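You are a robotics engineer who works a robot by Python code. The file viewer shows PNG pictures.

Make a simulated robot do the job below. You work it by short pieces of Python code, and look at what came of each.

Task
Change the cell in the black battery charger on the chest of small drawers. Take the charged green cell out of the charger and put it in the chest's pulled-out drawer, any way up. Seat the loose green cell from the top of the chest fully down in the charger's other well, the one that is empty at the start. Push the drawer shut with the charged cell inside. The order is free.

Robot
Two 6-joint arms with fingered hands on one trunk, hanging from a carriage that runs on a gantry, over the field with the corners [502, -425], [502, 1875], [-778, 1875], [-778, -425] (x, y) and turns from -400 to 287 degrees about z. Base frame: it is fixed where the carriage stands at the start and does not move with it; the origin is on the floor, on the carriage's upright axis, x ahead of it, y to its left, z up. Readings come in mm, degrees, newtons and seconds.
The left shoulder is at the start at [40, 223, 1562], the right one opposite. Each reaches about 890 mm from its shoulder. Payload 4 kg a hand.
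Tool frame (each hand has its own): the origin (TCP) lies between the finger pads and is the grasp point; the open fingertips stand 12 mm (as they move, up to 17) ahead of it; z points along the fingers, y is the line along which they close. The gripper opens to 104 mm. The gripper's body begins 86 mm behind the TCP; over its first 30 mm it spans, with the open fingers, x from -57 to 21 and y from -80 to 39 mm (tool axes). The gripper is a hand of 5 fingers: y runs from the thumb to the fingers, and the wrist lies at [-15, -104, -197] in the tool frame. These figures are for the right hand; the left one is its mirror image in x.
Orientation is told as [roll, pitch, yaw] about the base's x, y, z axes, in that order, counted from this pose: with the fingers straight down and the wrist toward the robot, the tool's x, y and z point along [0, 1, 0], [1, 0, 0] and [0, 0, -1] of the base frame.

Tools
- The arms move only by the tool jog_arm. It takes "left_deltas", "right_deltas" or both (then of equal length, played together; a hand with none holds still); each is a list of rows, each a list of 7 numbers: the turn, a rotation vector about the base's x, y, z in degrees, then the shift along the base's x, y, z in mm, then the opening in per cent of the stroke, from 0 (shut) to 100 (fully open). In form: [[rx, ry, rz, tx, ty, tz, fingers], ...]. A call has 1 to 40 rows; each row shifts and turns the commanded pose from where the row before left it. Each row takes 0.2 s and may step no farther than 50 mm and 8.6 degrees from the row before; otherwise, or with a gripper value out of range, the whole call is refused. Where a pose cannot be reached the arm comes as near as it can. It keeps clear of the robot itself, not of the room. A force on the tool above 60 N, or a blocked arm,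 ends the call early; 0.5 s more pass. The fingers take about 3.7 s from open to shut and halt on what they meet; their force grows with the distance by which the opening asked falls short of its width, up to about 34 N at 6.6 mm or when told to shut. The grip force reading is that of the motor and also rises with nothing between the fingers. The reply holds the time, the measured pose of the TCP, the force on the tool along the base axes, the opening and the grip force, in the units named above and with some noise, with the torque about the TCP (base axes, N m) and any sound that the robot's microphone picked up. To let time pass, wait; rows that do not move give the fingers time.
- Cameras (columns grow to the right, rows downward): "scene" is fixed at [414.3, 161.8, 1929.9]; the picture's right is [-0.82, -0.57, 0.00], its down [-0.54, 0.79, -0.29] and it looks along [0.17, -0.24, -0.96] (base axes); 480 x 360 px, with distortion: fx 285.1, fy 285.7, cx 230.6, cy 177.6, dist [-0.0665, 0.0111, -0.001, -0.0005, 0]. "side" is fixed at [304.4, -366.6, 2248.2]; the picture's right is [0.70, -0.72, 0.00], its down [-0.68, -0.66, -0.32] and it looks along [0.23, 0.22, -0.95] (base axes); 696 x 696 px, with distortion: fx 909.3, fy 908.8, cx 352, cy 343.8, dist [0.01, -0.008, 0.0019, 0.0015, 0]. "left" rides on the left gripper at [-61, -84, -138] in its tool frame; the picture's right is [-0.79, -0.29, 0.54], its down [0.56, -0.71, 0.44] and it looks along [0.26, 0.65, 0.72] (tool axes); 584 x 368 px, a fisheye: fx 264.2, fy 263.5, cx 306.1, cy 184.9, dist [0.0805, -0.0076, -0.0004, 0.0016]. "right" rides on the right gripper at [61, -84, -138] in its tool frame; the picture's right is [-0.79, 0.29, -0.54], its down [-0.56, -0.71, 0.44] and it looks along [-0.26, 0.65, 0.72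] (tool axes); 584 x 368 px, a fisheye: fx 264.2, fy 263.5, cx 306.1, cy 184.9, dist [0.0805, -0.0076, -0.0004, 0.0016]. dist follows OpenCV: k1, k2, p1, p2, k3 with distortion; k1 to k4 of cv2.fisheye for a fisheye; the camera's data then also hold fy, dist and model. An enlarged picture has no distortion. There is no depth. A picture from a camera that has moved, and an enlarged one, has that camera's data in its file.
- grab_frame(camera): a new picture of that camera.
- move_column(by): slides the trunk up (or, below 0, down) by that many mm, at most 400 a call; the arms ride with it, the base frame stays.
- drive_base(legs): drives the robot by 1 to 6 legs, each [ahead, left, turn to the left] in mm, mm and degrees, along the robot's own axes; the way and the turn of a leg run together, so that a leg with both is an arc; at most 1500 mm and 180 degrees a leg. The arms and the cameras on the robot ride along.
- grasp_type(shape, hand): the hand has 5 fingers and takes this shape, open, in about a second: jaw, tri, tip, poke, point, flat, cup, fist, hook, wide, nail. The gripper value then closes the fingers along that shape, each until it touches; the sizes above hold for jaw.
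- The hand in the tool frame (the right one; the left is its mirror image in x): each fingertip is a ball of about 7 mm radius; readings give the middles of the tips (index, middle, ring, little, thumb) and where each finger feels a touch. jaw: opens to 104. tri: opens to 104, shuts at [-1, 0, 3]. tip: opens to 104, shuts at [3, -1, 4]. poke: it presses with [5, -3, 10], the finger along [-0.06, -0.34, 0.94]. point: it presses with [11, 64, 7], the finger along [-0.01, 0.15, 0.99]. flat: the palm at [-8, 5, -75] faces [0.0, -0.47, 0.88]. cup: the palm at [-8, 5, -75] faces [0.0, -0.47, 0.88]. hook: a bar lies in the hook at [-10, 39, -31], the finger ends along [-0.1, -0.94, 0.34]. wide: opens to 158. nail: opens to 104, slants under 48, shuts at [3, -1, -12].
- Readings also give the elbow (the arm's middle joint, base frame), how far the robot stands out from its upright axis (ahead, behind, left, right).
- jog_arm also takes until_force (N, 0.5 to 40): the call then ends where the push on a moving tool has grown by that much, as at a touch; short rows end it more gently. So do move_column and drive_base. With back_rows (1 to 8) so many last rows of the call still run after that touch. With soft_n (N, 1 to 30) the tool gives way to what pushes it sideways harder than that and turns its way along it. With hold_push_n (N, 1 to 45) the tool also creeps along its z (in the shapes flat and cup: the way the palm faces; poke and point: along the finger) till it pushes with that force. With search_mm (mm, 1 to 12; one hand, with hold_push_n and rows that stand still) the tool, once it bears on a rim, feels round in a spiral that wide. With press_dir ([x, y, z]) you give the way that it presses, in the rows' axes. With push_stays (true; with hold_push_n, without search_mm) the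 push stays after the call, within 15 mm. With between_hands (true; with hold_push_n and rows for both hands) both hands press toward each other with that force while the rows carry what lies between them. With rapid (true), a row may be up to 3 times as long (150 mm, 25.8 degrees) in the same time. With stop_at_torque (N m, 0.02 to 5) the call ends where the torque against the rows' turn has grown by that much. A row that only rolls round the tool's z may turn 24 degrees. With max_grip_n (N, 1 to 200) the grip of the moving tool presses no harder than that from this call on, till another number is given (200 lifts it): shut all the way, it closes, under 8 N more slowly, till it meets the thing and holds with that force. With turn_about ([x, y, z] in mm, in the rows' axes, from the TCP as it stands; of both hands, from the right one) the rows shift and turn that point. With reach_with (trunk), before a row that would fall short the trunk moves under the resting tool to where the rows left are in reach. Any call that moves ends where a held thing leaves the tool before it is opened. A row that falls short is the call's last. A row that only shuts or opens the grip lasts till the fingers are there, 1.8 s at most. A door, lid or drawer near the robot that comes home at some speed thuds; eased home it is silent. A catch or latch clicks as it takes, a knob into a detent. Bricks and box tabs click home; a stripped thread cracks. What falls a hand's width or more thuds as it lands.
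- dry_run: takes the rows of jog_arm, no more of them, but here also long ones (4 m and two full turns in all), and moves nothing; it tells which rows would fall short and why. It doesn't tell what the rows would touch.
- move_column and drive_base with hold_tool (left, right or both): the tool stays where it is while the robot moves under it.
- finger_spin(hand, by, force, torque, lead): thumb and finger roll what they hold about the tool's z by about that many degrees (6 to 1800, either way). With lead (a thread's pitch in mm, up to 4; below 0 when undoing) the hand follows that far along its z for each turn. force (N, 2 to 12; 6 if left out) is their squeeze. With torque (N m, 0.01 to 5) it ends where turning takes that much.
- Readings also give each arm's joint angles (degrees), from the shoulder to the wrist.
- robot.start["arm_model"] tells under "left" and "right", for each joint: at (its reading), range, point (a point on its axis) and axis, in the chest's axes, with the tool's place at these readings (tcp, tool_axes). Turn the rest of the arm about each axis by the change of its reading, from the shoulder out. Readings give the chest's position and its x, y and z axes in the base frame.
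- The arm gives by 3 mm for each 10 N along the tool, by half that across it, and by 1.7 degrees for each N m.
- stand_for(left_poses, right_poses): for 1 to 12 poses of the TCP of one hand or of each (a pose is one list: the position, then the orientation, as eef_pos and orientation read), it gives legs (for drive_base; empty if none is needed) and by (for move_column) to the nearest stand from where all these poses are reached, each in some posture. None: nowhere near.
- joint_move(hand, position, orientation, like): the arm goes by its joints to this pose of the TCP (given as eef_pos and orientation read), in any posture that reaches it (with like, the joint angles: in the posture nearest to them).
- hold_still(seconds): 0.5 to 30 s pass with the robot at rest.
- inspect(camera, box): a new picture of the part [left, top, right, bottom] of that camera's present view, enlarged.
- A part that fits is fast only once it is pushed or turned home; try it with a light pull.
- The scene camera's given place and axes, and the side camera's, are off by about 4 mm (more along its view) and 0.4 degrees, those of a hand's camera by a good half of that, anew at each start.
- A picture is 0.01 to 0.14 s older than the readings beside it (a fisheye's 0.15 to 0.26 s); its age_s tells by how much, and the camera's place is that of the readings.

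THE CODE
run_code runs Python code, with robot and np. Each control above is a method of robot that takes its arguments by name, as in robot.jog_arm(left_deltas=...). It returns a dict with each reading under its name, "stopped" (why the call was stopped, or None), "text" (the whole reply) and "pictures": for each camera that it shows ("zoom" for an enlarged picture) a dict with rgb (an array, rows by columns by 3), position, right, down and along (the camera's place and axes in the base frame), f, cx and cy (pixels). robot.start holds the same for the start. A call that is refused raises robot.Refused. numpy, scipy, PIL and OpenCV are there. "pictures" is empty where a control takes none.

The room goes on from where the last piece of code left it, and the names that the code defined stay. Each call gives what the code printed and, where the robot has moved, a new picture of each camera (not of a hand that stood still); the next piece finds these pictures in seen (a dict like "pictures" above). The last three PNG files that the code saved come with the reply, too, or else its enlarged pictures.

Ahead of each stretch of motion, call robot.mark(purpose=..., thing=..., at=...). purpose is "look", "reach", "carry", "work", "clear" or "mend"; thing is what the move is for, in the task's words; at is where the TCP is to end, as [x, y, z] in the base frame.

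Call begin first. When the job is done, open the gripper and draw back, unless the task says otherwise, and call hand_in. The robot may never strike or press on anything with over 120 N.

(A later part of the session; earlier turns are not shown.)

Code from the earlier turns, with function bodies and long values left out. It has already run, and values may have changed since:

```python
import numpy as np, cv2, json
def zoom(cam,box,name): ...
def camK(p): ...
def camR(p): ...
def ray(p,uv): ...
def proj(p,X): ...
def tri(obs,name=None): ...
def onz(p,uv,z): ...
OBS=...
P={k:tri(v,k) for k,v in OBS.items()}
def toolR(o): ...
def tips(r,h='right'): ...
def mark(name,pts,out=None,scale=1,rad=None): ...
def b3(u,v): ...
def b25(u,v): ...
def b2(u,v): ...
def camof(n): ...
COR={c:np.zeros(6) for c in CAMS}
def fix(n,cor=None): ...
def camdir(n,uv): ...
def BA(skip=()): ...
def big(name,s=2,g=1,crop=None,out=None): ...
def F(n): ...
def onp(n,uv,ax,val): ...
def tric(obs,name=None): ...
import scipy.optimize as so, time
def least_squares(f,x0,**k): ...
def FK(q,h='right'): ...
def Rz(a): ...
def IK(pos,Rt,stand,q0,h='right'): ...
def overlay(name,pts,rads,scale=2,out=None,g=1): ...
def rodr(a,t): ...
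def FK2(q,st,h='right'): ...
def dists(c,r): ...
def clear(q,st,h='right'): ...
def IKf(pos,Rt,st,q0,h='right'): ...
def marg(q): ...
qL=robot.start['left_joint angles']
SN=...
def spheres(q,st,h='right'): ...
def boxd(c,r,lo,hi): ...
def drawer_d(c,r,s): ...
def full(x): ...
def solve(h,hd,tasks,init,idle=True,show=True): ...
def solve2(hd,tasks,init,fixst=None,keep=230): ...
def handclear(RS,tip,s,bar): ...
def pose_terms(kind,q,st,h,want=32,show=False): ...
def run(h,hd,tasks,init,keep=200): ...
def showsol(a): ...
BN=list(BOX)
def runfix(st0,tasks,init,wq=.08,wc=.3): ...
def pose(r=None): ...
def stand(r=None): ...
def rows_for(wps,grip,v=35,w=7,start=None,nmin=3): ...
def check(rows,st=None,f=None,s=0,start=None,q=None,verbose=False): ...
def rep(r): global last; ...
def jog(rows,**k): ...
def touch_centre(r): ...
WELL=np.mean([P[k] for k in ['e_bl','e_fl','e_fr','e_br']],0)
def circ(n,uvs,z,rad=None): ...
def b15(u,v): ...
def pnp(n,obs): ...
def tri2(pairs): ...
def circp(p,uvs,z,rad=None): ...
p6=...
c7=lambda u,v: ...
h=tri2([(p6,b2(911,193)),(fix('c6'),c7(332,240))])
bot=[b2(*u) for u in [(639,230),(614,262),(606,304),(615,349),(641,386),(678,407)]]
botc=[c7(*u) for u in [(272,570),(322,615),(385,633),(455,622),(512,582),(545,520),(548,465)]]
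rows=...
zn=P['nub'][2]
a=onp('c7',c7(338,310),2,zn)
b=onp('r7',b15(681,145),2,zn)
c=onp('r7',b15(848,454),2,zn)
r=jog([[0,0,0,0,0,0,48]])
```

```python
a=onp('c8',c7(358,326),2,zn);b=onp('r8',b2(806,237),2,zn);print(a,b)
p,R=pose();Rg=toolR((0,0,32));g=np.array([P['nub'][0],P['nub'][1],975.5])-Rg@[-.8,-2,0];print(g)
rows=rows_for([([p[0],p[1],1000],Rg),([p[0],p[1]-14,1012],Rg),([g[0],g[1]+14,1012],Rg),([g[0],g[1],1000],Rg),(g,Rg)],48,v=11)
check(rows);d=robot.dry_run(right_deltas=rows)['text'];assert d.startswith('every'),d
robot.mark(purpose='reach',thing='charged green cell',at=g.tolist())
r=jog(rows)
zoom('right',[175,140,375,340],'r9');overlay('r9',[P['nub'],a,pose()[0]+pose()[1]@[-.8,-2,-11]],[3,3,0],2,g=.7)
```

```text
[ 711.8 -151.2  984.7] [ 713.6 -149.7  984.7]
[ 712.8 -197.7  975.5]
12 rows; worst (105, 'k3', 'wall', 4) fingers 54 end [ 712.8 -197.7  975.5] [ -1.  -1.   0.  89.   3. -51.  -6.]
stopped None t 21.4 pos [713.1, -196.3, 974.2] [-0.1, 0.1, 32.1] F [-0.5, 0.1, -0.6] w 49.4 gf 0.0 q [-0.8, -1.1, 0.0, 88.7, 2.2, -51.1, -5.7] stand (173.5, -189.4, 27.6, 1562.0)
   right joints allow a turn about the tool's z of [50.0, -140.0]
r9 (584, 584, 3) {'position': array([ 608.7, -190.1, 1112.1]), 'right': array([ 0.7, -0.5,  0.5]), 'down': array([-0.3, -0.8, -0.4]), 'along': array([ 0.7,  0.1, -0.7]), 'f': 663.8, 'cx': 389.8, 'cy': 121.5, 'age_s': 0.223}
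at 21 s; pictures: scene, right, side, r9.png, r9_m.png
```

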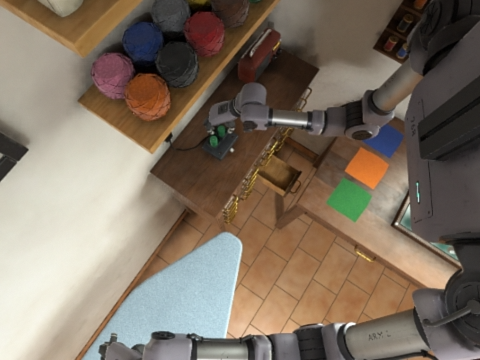

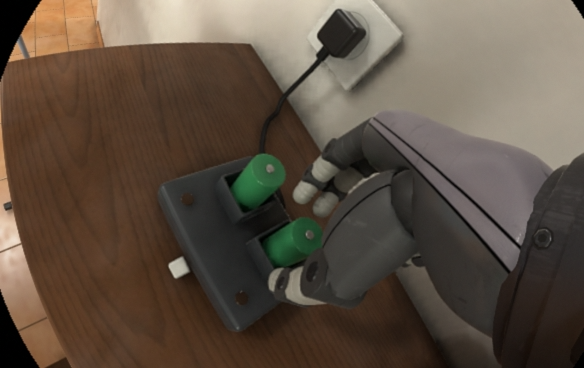

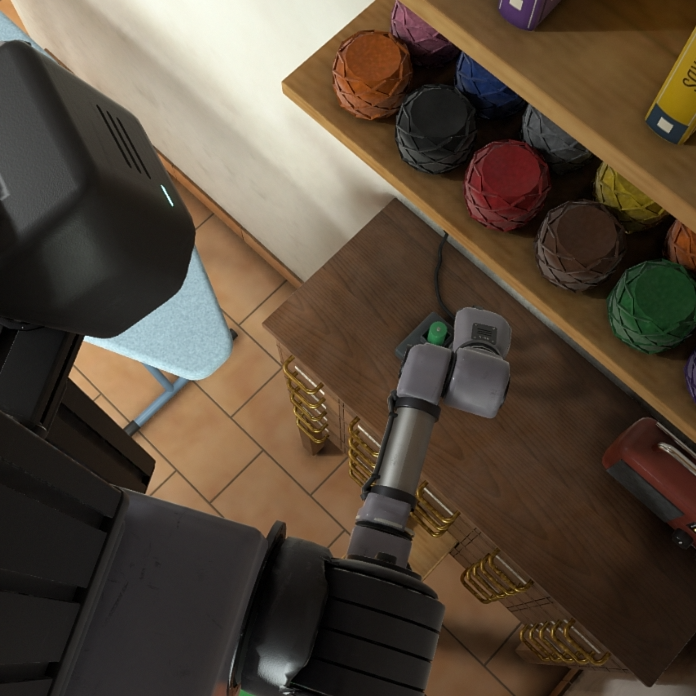

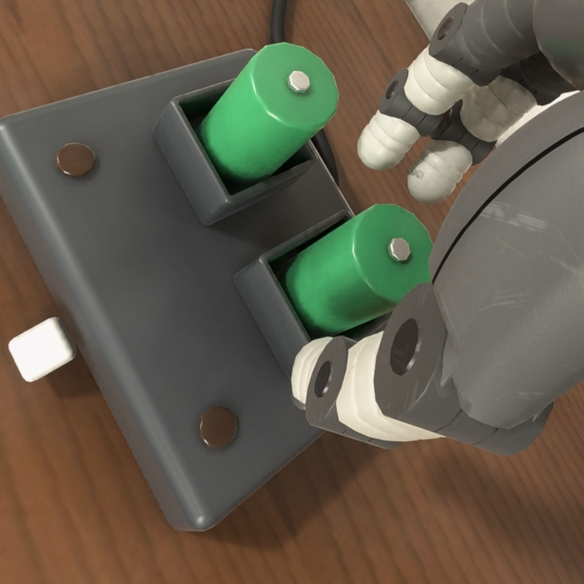

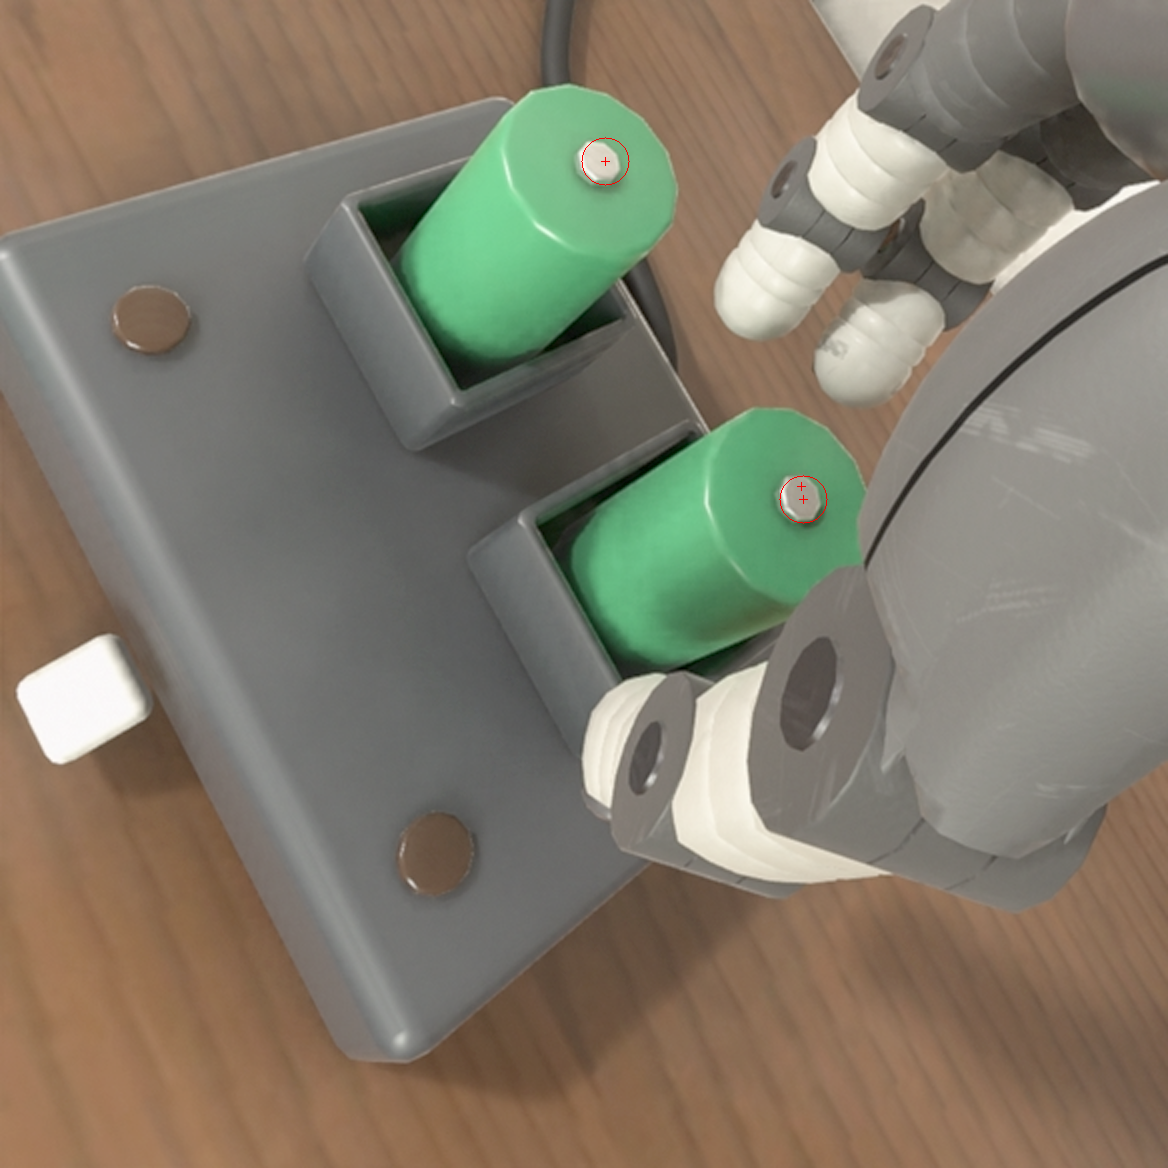

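```python
zoom('side',[385,300,505,420],'s9');zoom('scene',[190,110,250,170],'c9');big('c9',2,.8)
st=stand();LOW=(st[0],st[1],st[2],1330)
for x in (432,440,448):
  for yw in (80,88,96):
    for zc in (1310,1330,1350):
        q,e=IKf(np.array([x,-317,566.]),toolR((0,0,yw)),(*st[:3],zc),[-24,10,0,79,58,-47,-93]);_,_,c,rr=spheres(q,(*st[:3],zc));D=dists(c,rr);o=np.argsort(D.min(1))[:3]
        if zc==1330 or x==440: print(x,yw,zc,q.round(),[(round(D[i].min()),SN[i],BN[D[i].argmin()]) for i in o])
p,R=pose();Rp=toolR((0,0,88))
rows=rows_for([(p+[0,0,30],R),(p+[-22,-12,52],(0,0,36)),([540,-290,1005],(0,0,66)),([455,-315,930],(0,0,84)),([440,-317,850],Rp)],0,v=28)
q=check(rows,verbose=True);print(robot.dry_run(right_deltas=rows+[[0,0,0,0,0,-56,0]])['text'])
for dz in range(0,240,29): print(dz,clear(q,(*st[:3],st[3]-dz)),clear(qL,(*st[:3],st[3]-dz),'left'))
```

```text
s9 (696, 696, 3) {'position': array([ 304.4, -366.6, 2248.2]), 'right': array([ 0.7, -0.7,  0. ]), 'down': array([-0.7, -0.7, -0.3]), 'along': array([ 0.2,  0.2, -0.9]), 'f': 5272.7, 'cx': -190.9, 'cy': 254.3, 'age_s': 0.026}
c9 (358, 480, 3) {'position': array([ 414.3,  161.8, 1929.9]), 'right': array([-0.8, -0.6,  0. ]), 'down': array([-0.5,  0.8, -0.3]), 'along': array([ 0.2, -0.2, -1. ]), 'f': 1699.4, 'cx': 303.4, 'cy': 403.5, 'age_s': 0.023}
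432 80 1330 [-26.   8.   0.  79.  58. -41. -89.] [(10, 'cam', 'apron'), (31, 'fa3', 'table'), (31, 'cable', 'apron')]
432 88 1330 [-24.   9.   0.  78.  58. -46. -95.] [(22, 'cam', 'apron'), (35, 'k3', 'h22'), (38, 'rim', 'h20')]
432 96 1330 [ -22.    9.    0.   76.   57.  -51. -100.] [(25, 'rim', 'h20'), (27, 'w1', 'h31'), (32, 'w2', 'h20')]
440 80 1310 [-28.   9.   0.  84.  55. -42. -84.] [(18, 'cam', 'apron'), (26, 'k3', 'h22'), (28, 'fa3', 'table')]
440 80 1330 [-25.   9.   0.  78.  58. -41. -89.] [(18, 'cam', 'apron'), (26, 'k3', 'h22'), (32, 'h3', 'h22')]
440 80 1350 [-22.   8.   0.  71.  62. -39. -94.] [(18, 'cam', 'apron'), (26, 'k3', 'h22'), (32, 'h3', 'h22')]
440 88 1310 [-26.  10.   0.  83.  56. -48. -90.] [(27, 'k3', 'h22'), (30, 'cam', 'apron'), (31, 'h3', 'h22')]
440 88 1330 [-23.   9.   0.  77.  58. -46. -95.] [(27, 'k3', 'h22'), (30, 'cam', 'apron'), (30, 'rim', 'h20')]
440 88 1350 [-20.   9.   0.  70.  61. -45. -99.] [(25, 'rim', 'h20'), (27, 'k3', 'h22'), (30, 'cam', 'apron')]
440 96 1310 [-24.  10.   0.  82.  55. -54. -96.] [(19, 'w1', 'h31'), (23, 'rim', 'h31'), (23, 'rim', 'h20')]
440 96 1330 [ -21.   10.    0.   76.   57.  -52. -100.] [(19, 'rim', 'h20'), (19, 'w1', 'h31'), (25, 'w2', 'h20')]
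440 96 1350 [ -18.    9.    0.   68.   60.  -50. -105.] [(15, 'rim', 'h20'), (19, 'w1', 'h31'), (19, 'rim', 'h20')]
448 80 1330 [-24.   9.   0.  78.  58. -41. -88.] [(18, 'k3', 'h22'), (24, 'h3', 'h22'), (26, 'cam', 'apron')]
448 88 1330 [-22.  10.   0.  76.  58. -47. -94.] [(19, 'k3', 'h22'), (23, 'h3', 'h22'), (23, 'rim', 'h20')]
448 96 1330 [ -20.   10.    0.   75.   58.  -52. -100.] [(11, 'w1', 'h31'), (12, 'rim', 'h20'), (17, 'rim', 'h31')]
0 [ 713. -196.  984.] [ -1.  -1.   0.  91.   2. -53.  -6.] 0.1 (106, 'k3', 'wall') 63
1 [ 713. -196. 1003.] [ -1.  -1.   0.  94.   2. -56.  -6.] 0.0 (106, 'k3', 'wall') 82
2 [ 698. -205. 1024.] [ -4.  -0.   0. 102.   5. -61.  -8.] 0.0 (119, 'w1', 'shelf') 103
3 [ 677. -216. 1026.] [ -8.   2.   0. 106.   9. -62. -13.] 0.0 (121, 'w1', 'shelf') 105
4 [ 654. -230. 1024.] [-12.   4.   0. 110.  14. -62. -17.] 0.0 (129, 'w1', 'shelf') 103
5 [ 630. -244. 1022.] [-16.   6.   0. 113.  19. -62. -21.] 0.0 (138, 'w1', 'shelf') 101
6 [ 605. -258. 1018.] [-21.   9.   0. 116.  23. -61. -25.] 0.0 (150, 'w1', 'shelf') 97
7 [ 580. -272. 1014.] [-25.  12.   0. 119.  28. -60. -29.] 0.0 (157, 'thumb', 'top') 93
8 [ 556. -283. 1009.] [-29.  14.   0. 120.  32. -58. -34.] 0.0 (153, 'thumb', 'top') 88
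9 [ 534. -292. 1003.] [-32.  15.   0. 121.  35. -57. -39.] 0.0 (144, 'elbow', 'rack') 82
10 [ 510. -300.  991.] [-35.  16.   0. 121.  38. -56. -45.] 0.0 (135, 'elbow', 'rack') 74
11 [ 487. -307.  973.] [-37.  15.   0. 119.  41. -55. -52.] 0.0 (129, 'k3', 'top') 70
12 [ 468. -312.  952.] [-38.  15.   0. 115.  44. -54. -60.] 0.0 (113, 'k3', 'top') 73
13 [ 455. -315.  930.] [-37.  14.   0. 111.  47. -54. -67.] 0.0 (98, 'k3', 'top') 71
14 [ 448. -316.  907.] [-36.  13.   0. 106.  48. -53. -72.] 0.0 (83, 'k3', 'top') 60
15 [ 442. -317.  880.] [-33.  11.   0. 100.  50. -52. -78.] 0.0 (68, 'k3', 'top') 55
16 [ 440. -317.  860.] [-31.  11.   0.  95.  52. -51. -82.] 0.0 (60, 'k3', 'top') 55
17 [ 440. -317.  850.] [-30.  10.   0.  93.  53. -50. -84.] 0.2 (57, 'k3', 'top') 52
18 rows; worst (57, 'k3', 'top', 17) fingers 52 end [ 440. -317.  850.] [-30.  10.   0.  93.  53. -50. -84.]
every row is in reach
right fingertips at the last pose, as now bent (base frame): [[433.0, -285.0, 790.0], [451.0, -286.0, 790.0], [466.0, -325.0, 851.0], [481.0, -329.0, 857.0], [439.0, -350.0, 792.0]]
0 (57, 'k3', 'top') (326, 'w2', 'shelf')
29 (54, 'k3', 'top') (298, 'thumb', 'iron3')
58 (36, 'k3', 'h20') (269, 'thumb', 'iron3')
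87 (28, 'k3', 'h20') (240, 'thumb', 'iron3')
116 (30, 'h3', 'h20') (211, 'thumb', 'iron3')
145 (38, 'h3', 'h20') (182, 'thumb', 'iron3')
174 (24, 'cam', 'table') (153, 'thumb', 'iron3')
203 (20, 'cam', 'table') (124, 'thumb', 'iron3')
232 (20, 'cam', 'table') (95, 'thumb', 'iron3')
at 21 s; pictures: scene, side, s9.png, c9.png, c9_big.png
```

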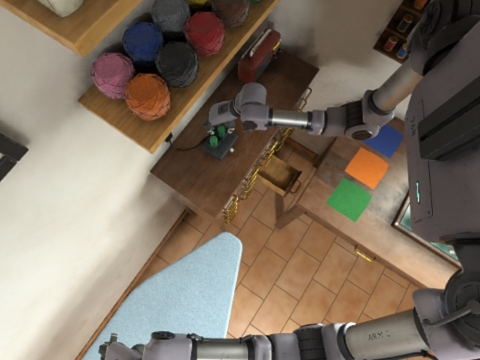

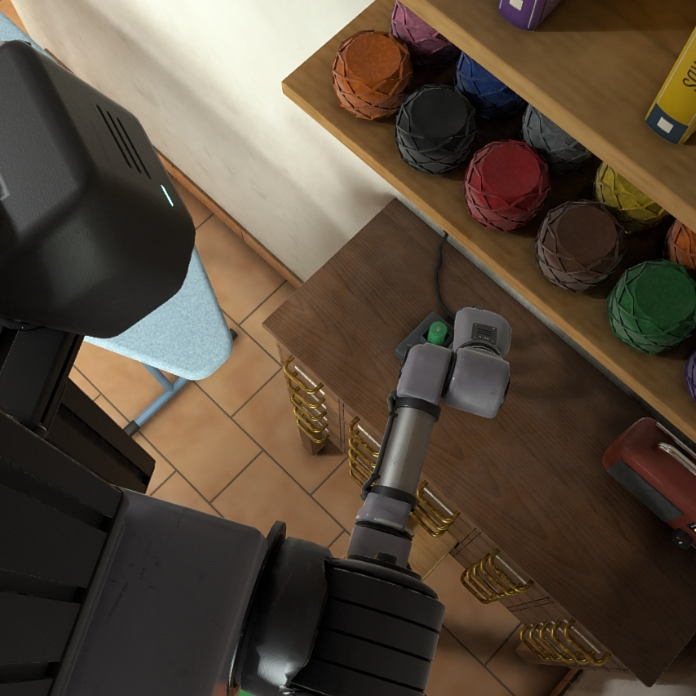

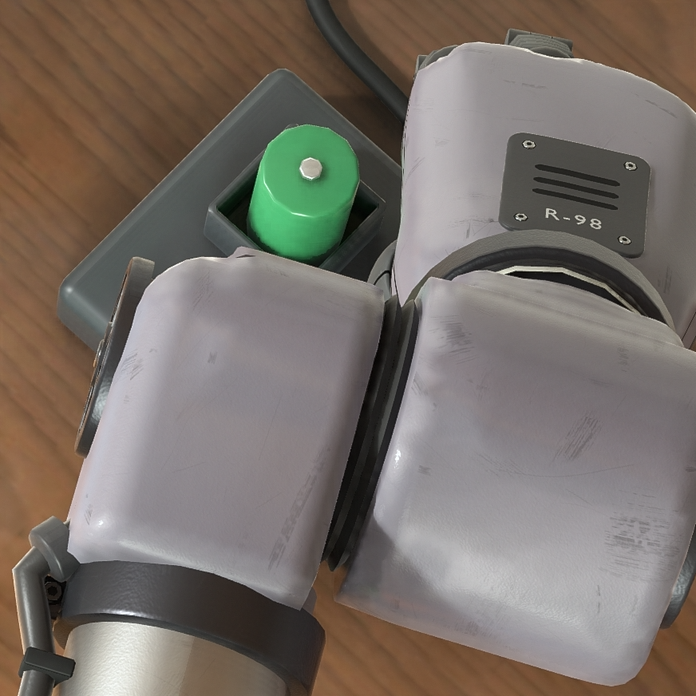

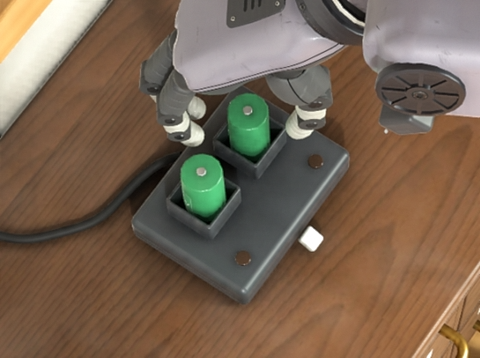

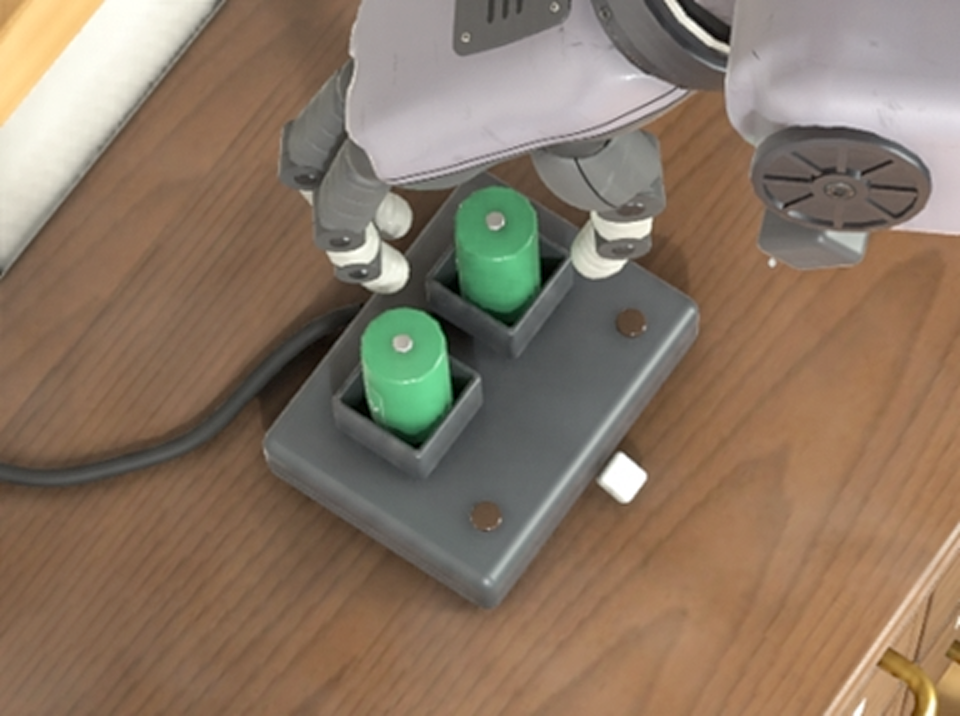

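```python
tric({'s9':(310,168),'c9':b2(402.5,343)},'new nub');tric({'s_ch':(455.5,295),'c9':b2(495.5,220.5)},'old nub')
r=jog([[0,0,0,-.2,-1.2,0,34],[0,0,0,0,0,0,0]],max_grip_n=12);cc=touch_centre(r)
assert 10<r['right_grip_width']<24 and r['right_finger_force']>8
ZG=r['right_eef_pos'][2]
p,R=pose();Rp=toolR((0,0,88))
rows=[[0,0,0,0,0,dz,0] for dz in (3,6,8,10)]
rows+=rows_for([(p+[-22,-12,52],(0,0,36)),([540,-290,1005],(0,0,66)),([455,-315,930],(0,0,84)),([441,-317,850],Rp)],0,v=28,start=(p+[0,0,27],R))
check(rows)
robot.mark(purpose='carry',thing='charged green cell',at=[441,-317,566])
r=jog(rows);R_G=r
zoom('right',[150,150,370,368],'r10');big('r10',2,.7);zoom('scene',[235,110,345,220],'c10');big('c10',2.5,.8)
```

```text
new nub [ 711.  -150.7  986.2] [0.1, 0.1]
old nub [ 711.5 -199.9  985.8] [0.1, 0.1]
stopped None t 23.5 pos [711.8, -198.1, 974.1] [-0.1, 0.0, 32.1] F [-0.7, -0.5, 0.6] w 19.6 gf 11.7 q [-1.0, -0.9, 0.0, 88.9, 2.4, -51.0, -5.7] stand (173.5, -189.5, 27.6, 1562.0)
   right_touch [[4.5, 11.0, 4.5], [-7.9, 10.1, 4.3], None, None, [0.3, -13.5, 1.7]]
   right joints allow a turn about the tool's z of [50.0, -130.0]
centre [-0.9 -0.7] radius 12.9
21 rows; worst (56, 'k3', 'top', 20) fingers 51 end [ 441. -317.  850.] [-30.  10.   0.  92.  53. -51. -84.]
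stopped None t 28.1 pos [440.2, -317.5, 850.8] [0.1, 0.2, 87.9] F [-0.1, -0.3, -0.2] w 18.9 gf 11.6 q [-29.8, 10.2, 0.0, 92.7, 52.0, -50.7, -83.5] stand (173.5, -189.5, 27.6, 1562.0)
   right_touch [[4.5, 9.9, 3.3], [-8.2, 9.7, 4.2], None, None, [-0.1, -13.7, 2.9]]
   right joints allow a turn about the tool's z of [50.0, -110.0]
r10 (584, 584, 3) {'position': array([ 377.3, -398.6,  988.9]), 'right': array([0.8, 0.3, 0.5]), 'down': array([ 0.5, -0.7, -0.4]), 'along': array([ 0.3,  0.6, -0.7]), 'f': 561.7, 'cx': 425.5, 'cy': 82.5, 'age_s': 0.248}
c10 (358, 480, 3) {'position': array([ 414.3,  161.8, 1929.9]), 'right': array([-0.8, -0.6,  0. ]), 'down': array([-0.5,  0.8, -0.3]), 'along': array([ 0.2, -0.2, -1. ]), 'f': 918.7, 'cx': 45.7, 'cy': 220.1, 'age_s': 0.048}
at 28 s; pictures: scene, right, side, r10_big.png, c10.png, c10_big.png
```

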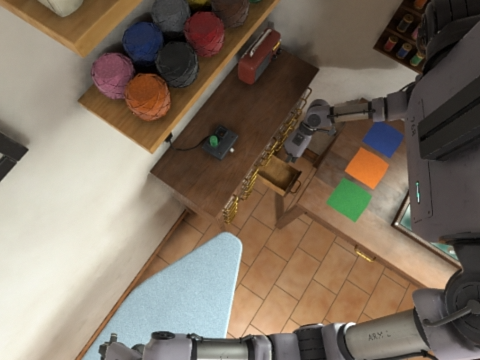

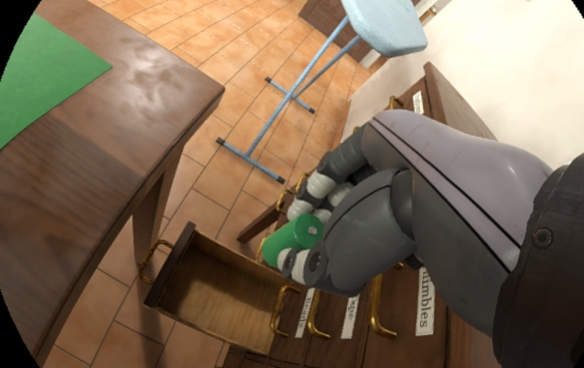

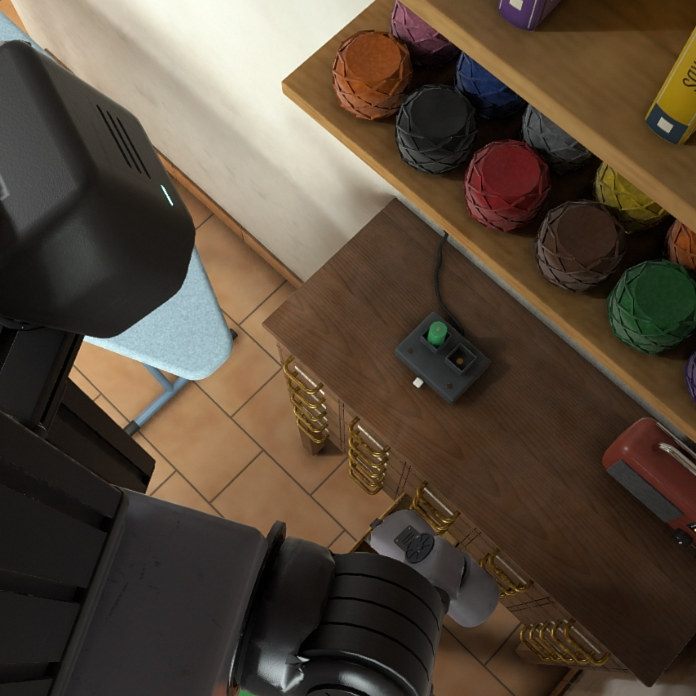

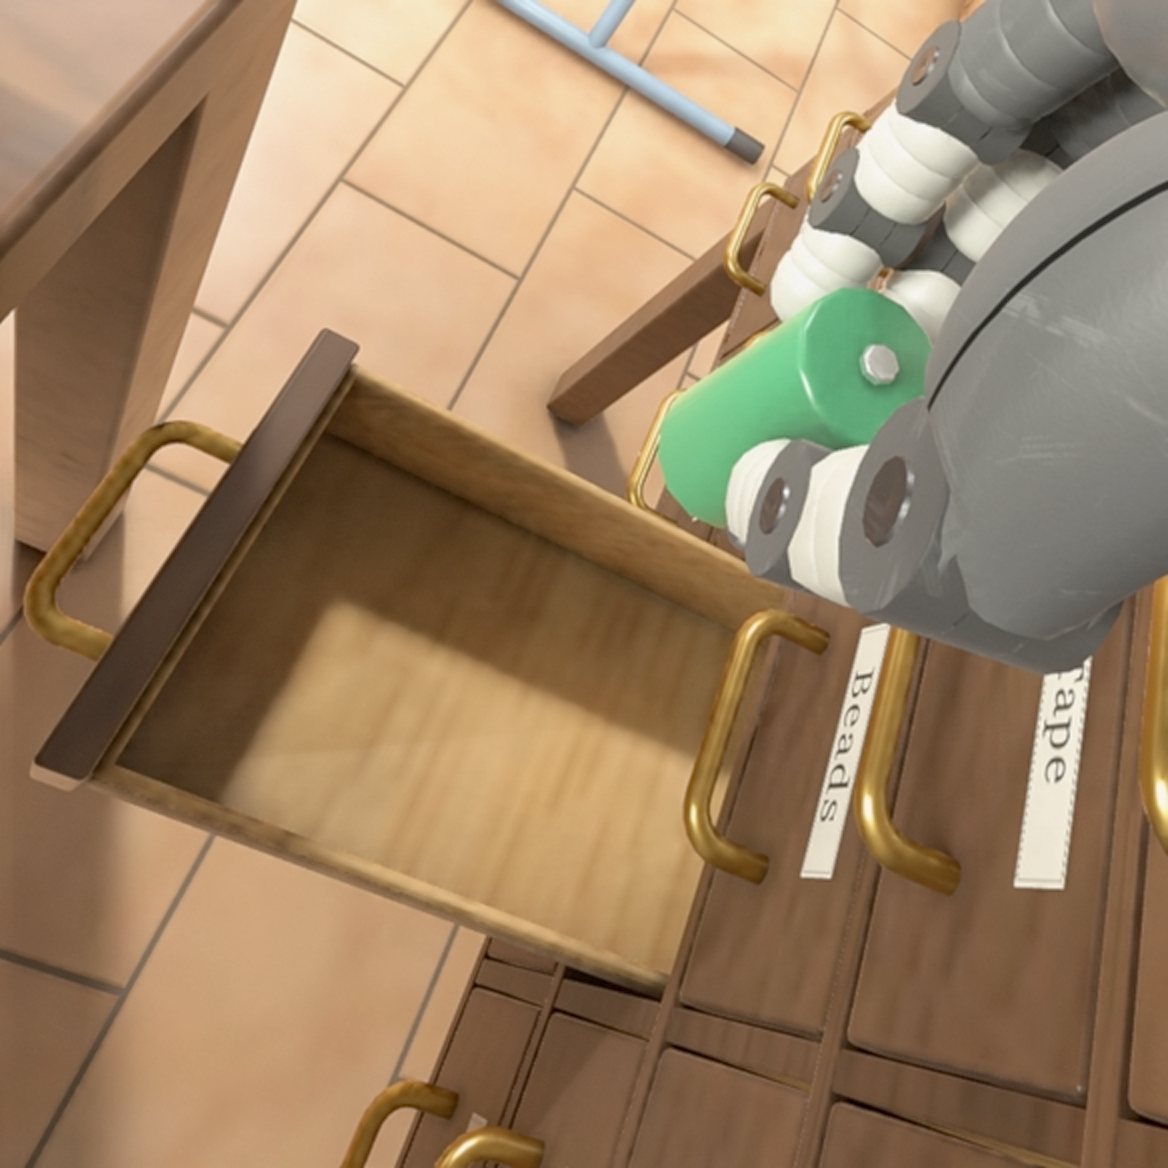

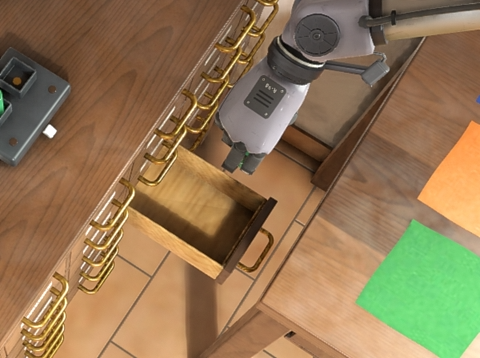

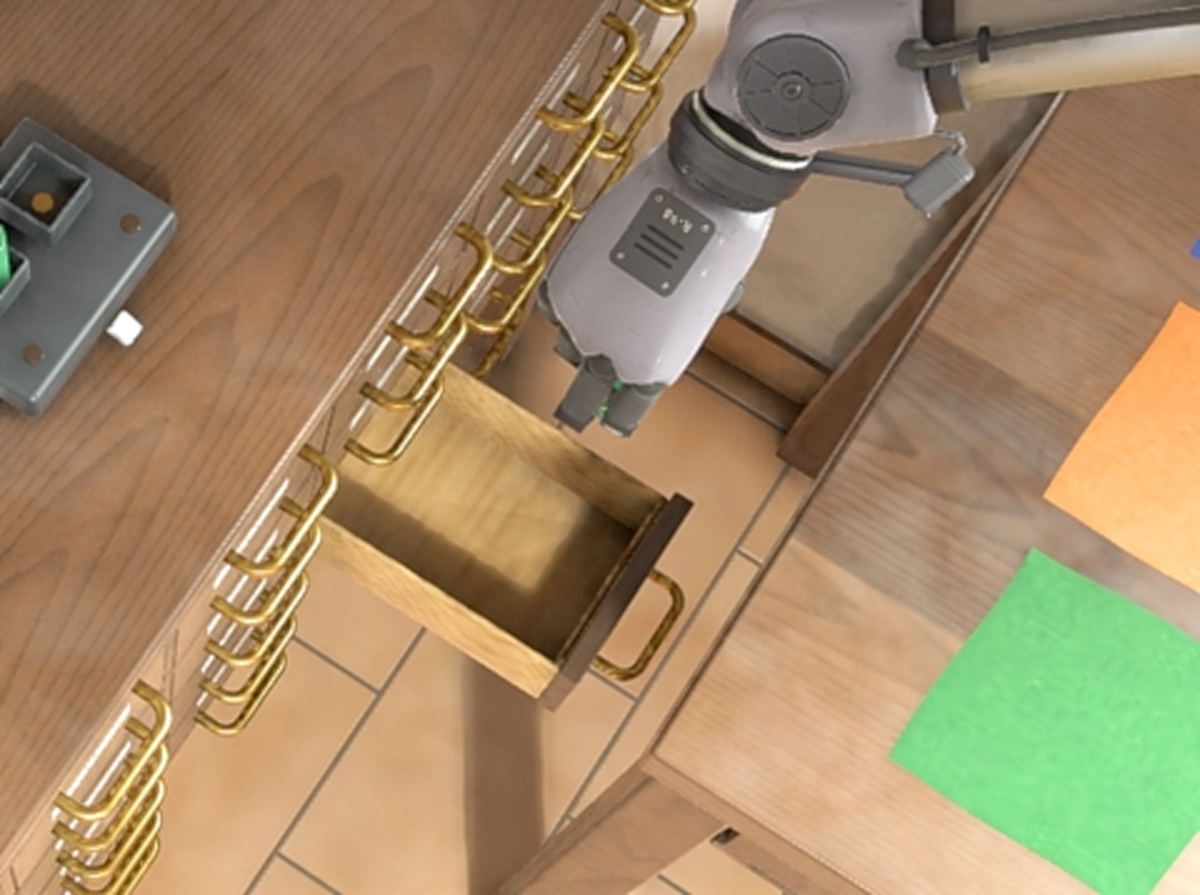

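```python
for k,uv in {'dr_front_l':(326,328),'dr_front_l_in':(359,347),'dr_front_r':(35,761),'dr_front_r_in':(84,781),'h3l':(822,641)}.items():
    P[k]=tric({**OBS[k],'r10':b2(*uv)},k)
tric({'r10':b2(100,520),'c_dr2':b3(1045,775),'s_dr':(140,535)},'bar mid')
tric({'r10':b2(163,433),'c_dr2':b3(975,858),'s_dr':(101,480)},'bar left corner')
tric({'r10':b2(42,615),'c_dr2':b3(1080,680),'s_dr':(192,577)},'bar right corner')
print('left wall top',onp('r10',b2(480,432),1,-249),'floor',onp('r10',b2(480,510),1,-254),onp('r10',b2(330,433),1,-254))
print('right wall',onp('r10',b2(350,855),2,598),onp('r10',b2(345,870),2,598),'inner front',onp('r10',b2(117,763),2,598))
print('apron bottom',onp('r10',b2(206,96),0,318),onp('r10',b2(10,315),0,318),'top edge',onp('r10',b2(100,140),2,796))
print('upper handle',onp('r10',b2(705,735),2,645),onp('r10',b2(762,868),2,645))
print('front grid',[onp('r10',b2(*uv),0,561) for uv in [(682,1002),(822,1035),(850,1042),(1085,1104)]])
for nm,uv in {'cam':(973,175),'cam2':(930,214),'cable':(965,140)}.items(): print(nm,onp('c10',b25(*uv),2,995))
print('knuckle',onp('c10',b25(540,295),2,925))
```

```text
dr_front_l [ 372.2 -247.8  600.9] [0.2, 0.3, 0.0, 0.5]
dr_front_l_in [ 384.4 -247.5  599.5] [0.3, 0.3, 0.2, 0.4]
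dr_front_r [ 372.5 -383.3  597.4] [1.1, 0.2, 1.2]
dr_front_r_in [ 385.2 -383.   599.4] [0.5, 0.6, 1.1]
h3l [ 560.5 -280.5  644.3] [0.5, 0.6, 0.8]
bar mid [ 344.6 -316.   550.2] [3.2, 1.5, 2.8]
bar left corner [ 347.5 -285.   550.9] [0.8, 0.4, 1.2]
bar right corner [ 348.6 -345.9  549. ] [1.9, 1.2, 3.0]
left wall top [ 435.8 -249.   585.8] floor [ 459.1 -254.   524.7] [ 394.2 -254.   526.9]
right wall [ 458.2 -376.9  598. ] [ 458.8 -380.5  598. ] inner front [ 390.9 -376.6  598. ]
apron bottom [ 318.  -247.1  699.2] [ 318.  -315.2  697.2] top edge [ 331.2 -313.6  796. ]
upper handle [ 530.  -320.8  645. ] [ 560.9 -346.8  645. ]
front grid [array([ 561. , -382. ,  619.3]), array([ 561. , -381.7,  697.6]), array([ 561. , -381.8,  710.1]), array([ 561. , -382.4,  789.8])]
cam [ 361.1 -422.5  995. ]
cam2 [ 367.7 -395.1  995. ]
cable [ 372.3 -435.7  995. ]
knuckle [ 494.9 -297.   925. ]
at 28 s; pictures: none, as the robot has not moved
```

```python
print(proj(fix('scene'),[[175,-190,z] for z in (1100,1200,1300)]))
r=rep(robot.move_column(by=-236));print(r['left_eef_pos'])
p,R=pose()
assert r['stopped'] is None and abs(p[0]-440)<4 and abs(p[1]+317)<4
n=int(round((p[2]-574)/5));rows=[[0,0,0,0,0,(574-p[2])/n,0]]*n+[[0,0,0,0,0,-2,0]]*9
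check(rows)
r=jog(rows,until_force=3);R_H=r
zoom('right',[150,150,370,368],'r11');big('r11',2,.6);zoom('scene',[235,110,345,220],'c11');big('c11',2.5,.8)
```

```text
[[365.7 207.1]
 [382.5 200. ]
 [404.  190.7]]
stopped None t 31.6 pos [440.5, -317.3, 616.3] [0.1, 0.2, 87.7] F [-0.5, 0.6, -0.1] w 18.9 gf 12.1 q [-29.8, 10.3, 0.0, 92.8, 51.9, -50.8, -83.4] stand (173.2, -190.6, 27.6, 1325.7)
   right_touch [[4.0, 9.0, 3.9], [-8.0, 9.9, 4.3], None, None, [0.3, -14.6, 2.7]]
[500.0, 459.7, 920.7]
17 rows; worst (22, 'cam', 'table', 0) fingers 3 end [ 440.5 -317.3  556. ] [-22.   9.   0.  75.  58. -46. -95.]
stopped stopped in row 15 (right hand): the force on the tool changed by as much as was asked; the commanded pose now lies on the row's line, as far along as the tool got t 35.1 pos [441.0, -317.6, 565.1] [0.1, 0.2, 87.7] F [-0.7, 0.4, 0.3] w 17.6 gf 12.6 q [-23.0, 9.0, 0.0, 77.5, 57.3, -46.6, -93.5] stand (173.2, -190.7, 27.6, 1325.6)
   right_touch [[3.7, 10.1, 3.3], [-7.8, 9.6, 3.7], None, None, [-0.1, -13.8, 3.1]]
   right joints allow a turn about the tool's z of [50.0, -110.0]
   stopped in row 15 (right hand) the force on the tool changed by as much as was asked; the commanded pose now lies on the row's line, as far along as the tool got
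r11 (584, 584, 3) {'position': array([ 377.5, -397.6,  700.6]), 'right': array([0.8, 0.3, 0.5]), 'down': array([ 0.5, -0.7, -0.4]), 'along': array([ 0.3,  0.6, -0.7]), 'f': 561.7, 'cx': 425.5, 'cy': 82.5, 'age_s': 0.219}
c11 (358, 480, 3) {'position': array([ 414.3,  161.8, 1929.9]), 'right': array([-0.8, -0.6,  0. ]), 'down': array([-0.5,  0.8, -0.3]), 'along': array([ 0.2, -0.2, -1. ]), 'f': 918.7, 'cx': 45.7, 'cy': 220.1, 'age_s': 0.052}
at 35 s; pictures: scene, right, left, side, r11_big.png, c11.png, c11_big.png
```

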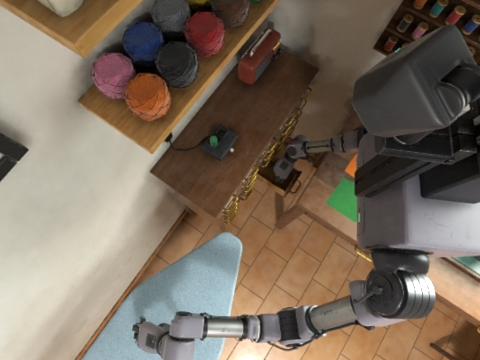

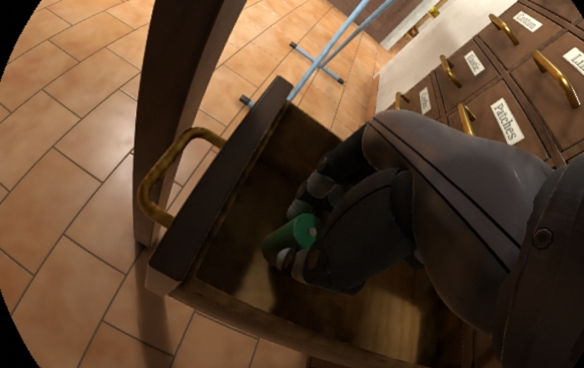

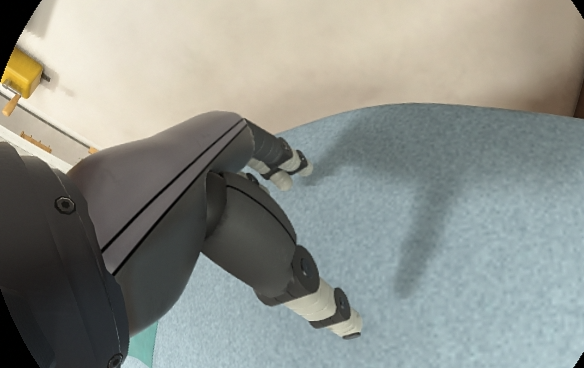

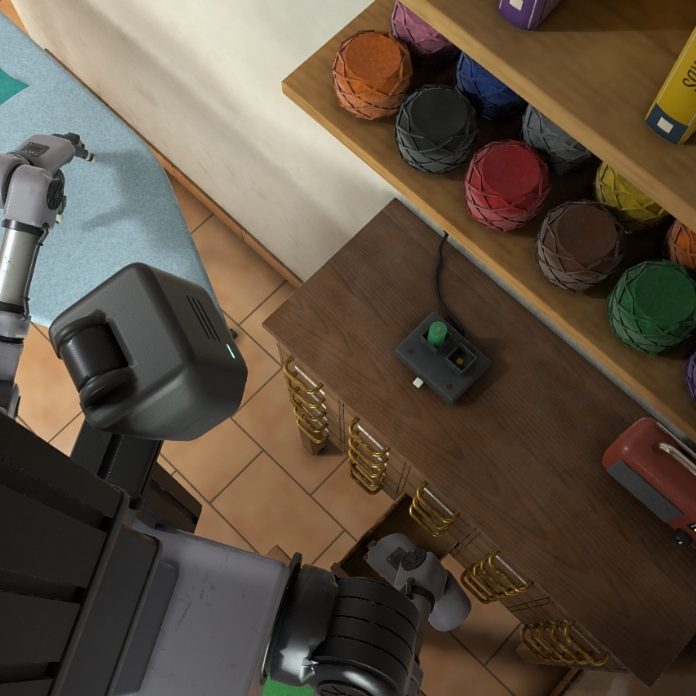

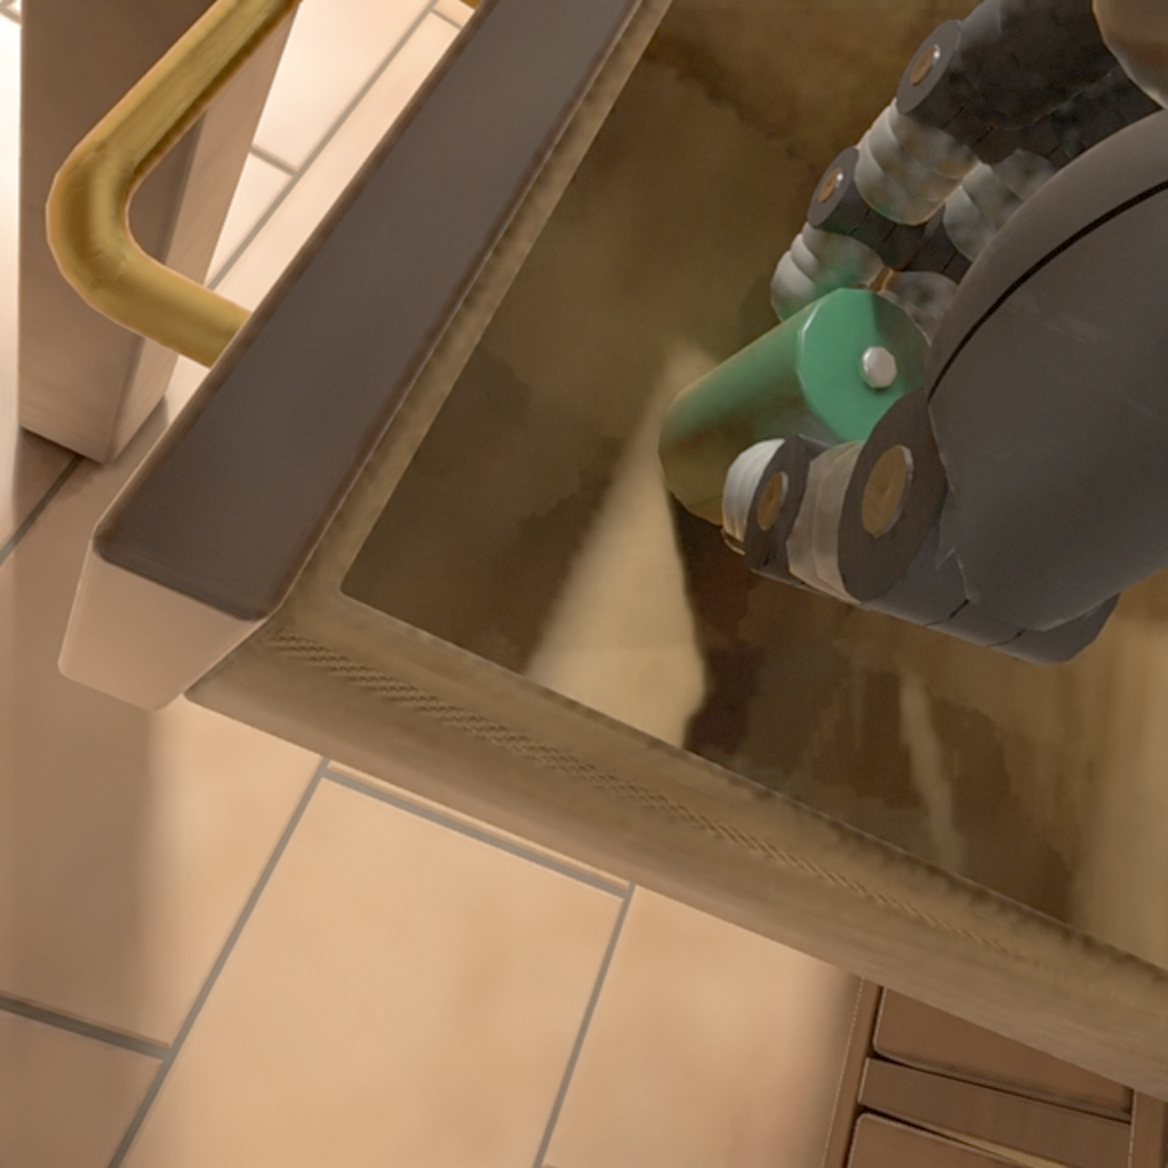

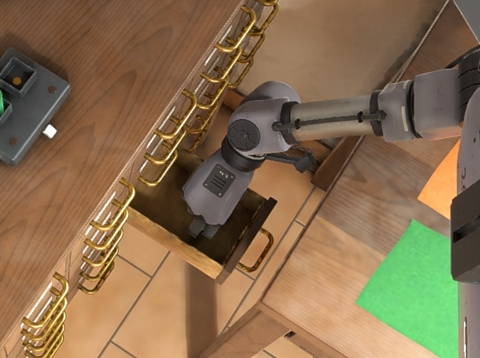

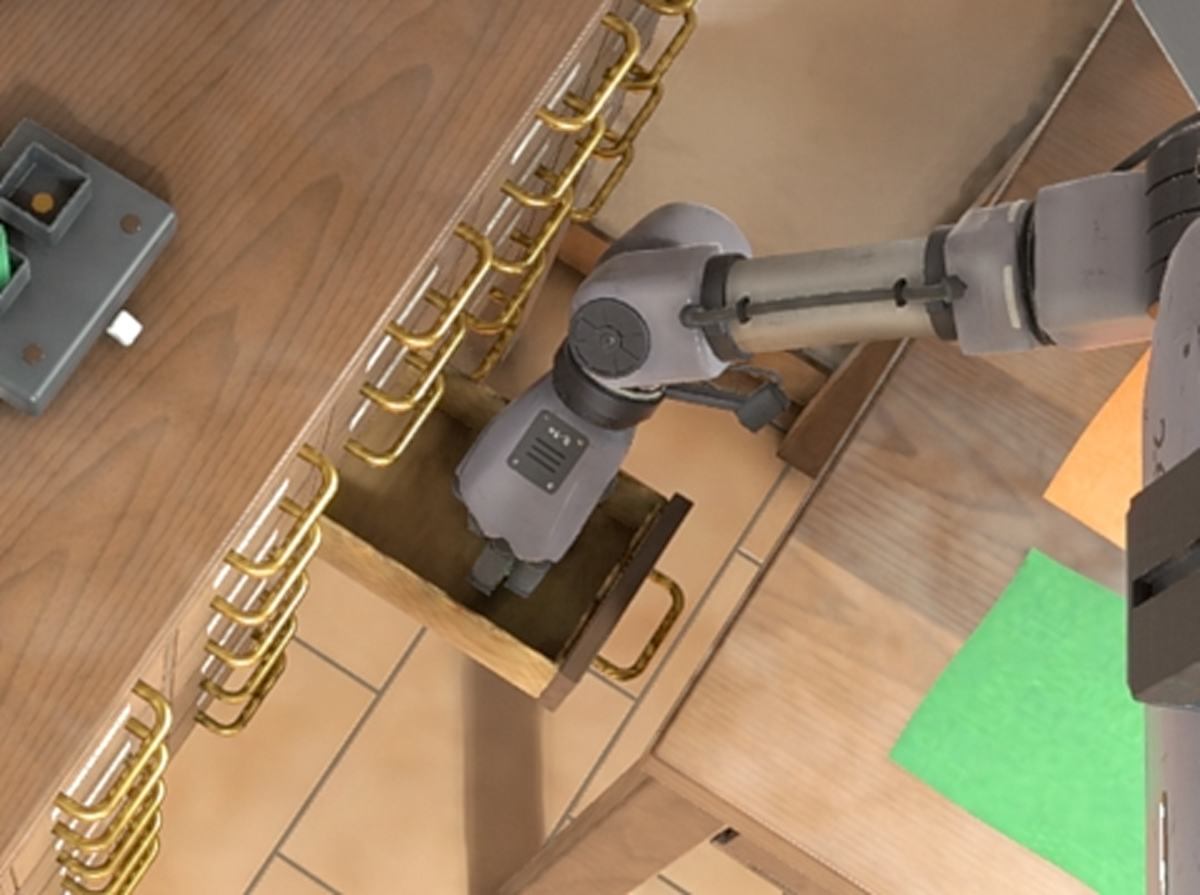

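```python
p,R=pose()
robot.mark(purpose='clear',thing='charged green cell',at=[442,-320,630])
r=jog([[0,0,0,0,0,0,42]])
rows=rows_for([(p+[0,0,32],R),([442,-322,630],(0,0,90))],42,v=16);check(rows)
r=jog(rows)
robot.mark(purpose='reach',thing='pulled-out drawer',at=[405,-345,600])
r=rep(robot.grasp_type(shape='point',hand='right'));print(r['right_fingertips']);R_I=r
zoom('right',[220,100,460,340],'r12');big('r12',2,.6);zoom('scene',[255,125,325,195],'c12');big('c12',2.5,.8)
```

```text
stopped None t 36.7 pos [441.1, -317.6, 565.0] [0.1, 0.2, 87.7] F [0.1, 0.7, 0.0] w 43.2 gf 0.1 q [-23.0, 9.0, 0.0, 77.5, 57.3, -46.6, -93.5] stand (173.2, -190.7, 27.6, 1325.6)
   left_mean force [0.0, 0.07, 0.02]
   right_mean force [0.05, 0.22, 0.11]
   right joints allow a turn about the tool's z of [50.0, -110.0]
7 rows; worst (24, 'cam', 'table', 4) fingers 3 end [ 442. -322.  630.] [-31.  12.   0.  96.  52. -53. -83.]
stopped None t 38.5 pos [441.6, -319.8, 627.2] [0.1, 0.4, 89.8] F [0.3, 1.1, -0.7] w 43.0 gf 0.1 q [-30.9, 11.4, 0.0, 95.9, 51.6, -52.9, -82.8] stand (173.2, -190.7, 27.6, 1325.6)
   right joints allow a turn about the tool's z of [60.0, -110.0]
stopped None t 40.1 pos [442.1, -319.6, 627.1] [0.0, 0.3, 89.8] F [-0.4, -0.3, 0.7] w 0.0 gf 0.0 q [-30.9, 11.4, 0.0, 95.9, 51.7, -52.9, -82.9] stand (173.2, -190.7, 27.6, 1325.6)
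[[12.3, 63.2, -0.2], [-10.5, -7.6, -54.8], [-25.3, -9.6, -60.6], [-41.5, -12.5, -61.8], [20.3, 32.4, -27.0]]
r12 (584, 584, 3) {'position': array([ 381. , -403.4,  767.6]), 'right': array([0.8, 0.3, 0.5]), 'down': array([ 0.6, -0.7, -0.4]), 'along': array([ 0.3,  0.6, -0.7]), 'f': 539.8, 'cx': 199.7, 'cy': 196.2, 'age_s': 0.232}
c12 (358, 480, 3) {'position': array([ 414.3,  161.8, 1929.9]), 'right': array([-0.8, -0.6,  0. ]), 'down': array([-0.5,  0.8, -0.3]), 'along': array([ 0.2, -0.2, -1. ]), 'f': 1451.0, 'cx': -64.7, 'cy': 269.2, 'age_s': 0.032}
at 40 s; pictures: scene, right, side, r12_big.png, c12.png, c12_big.png
```

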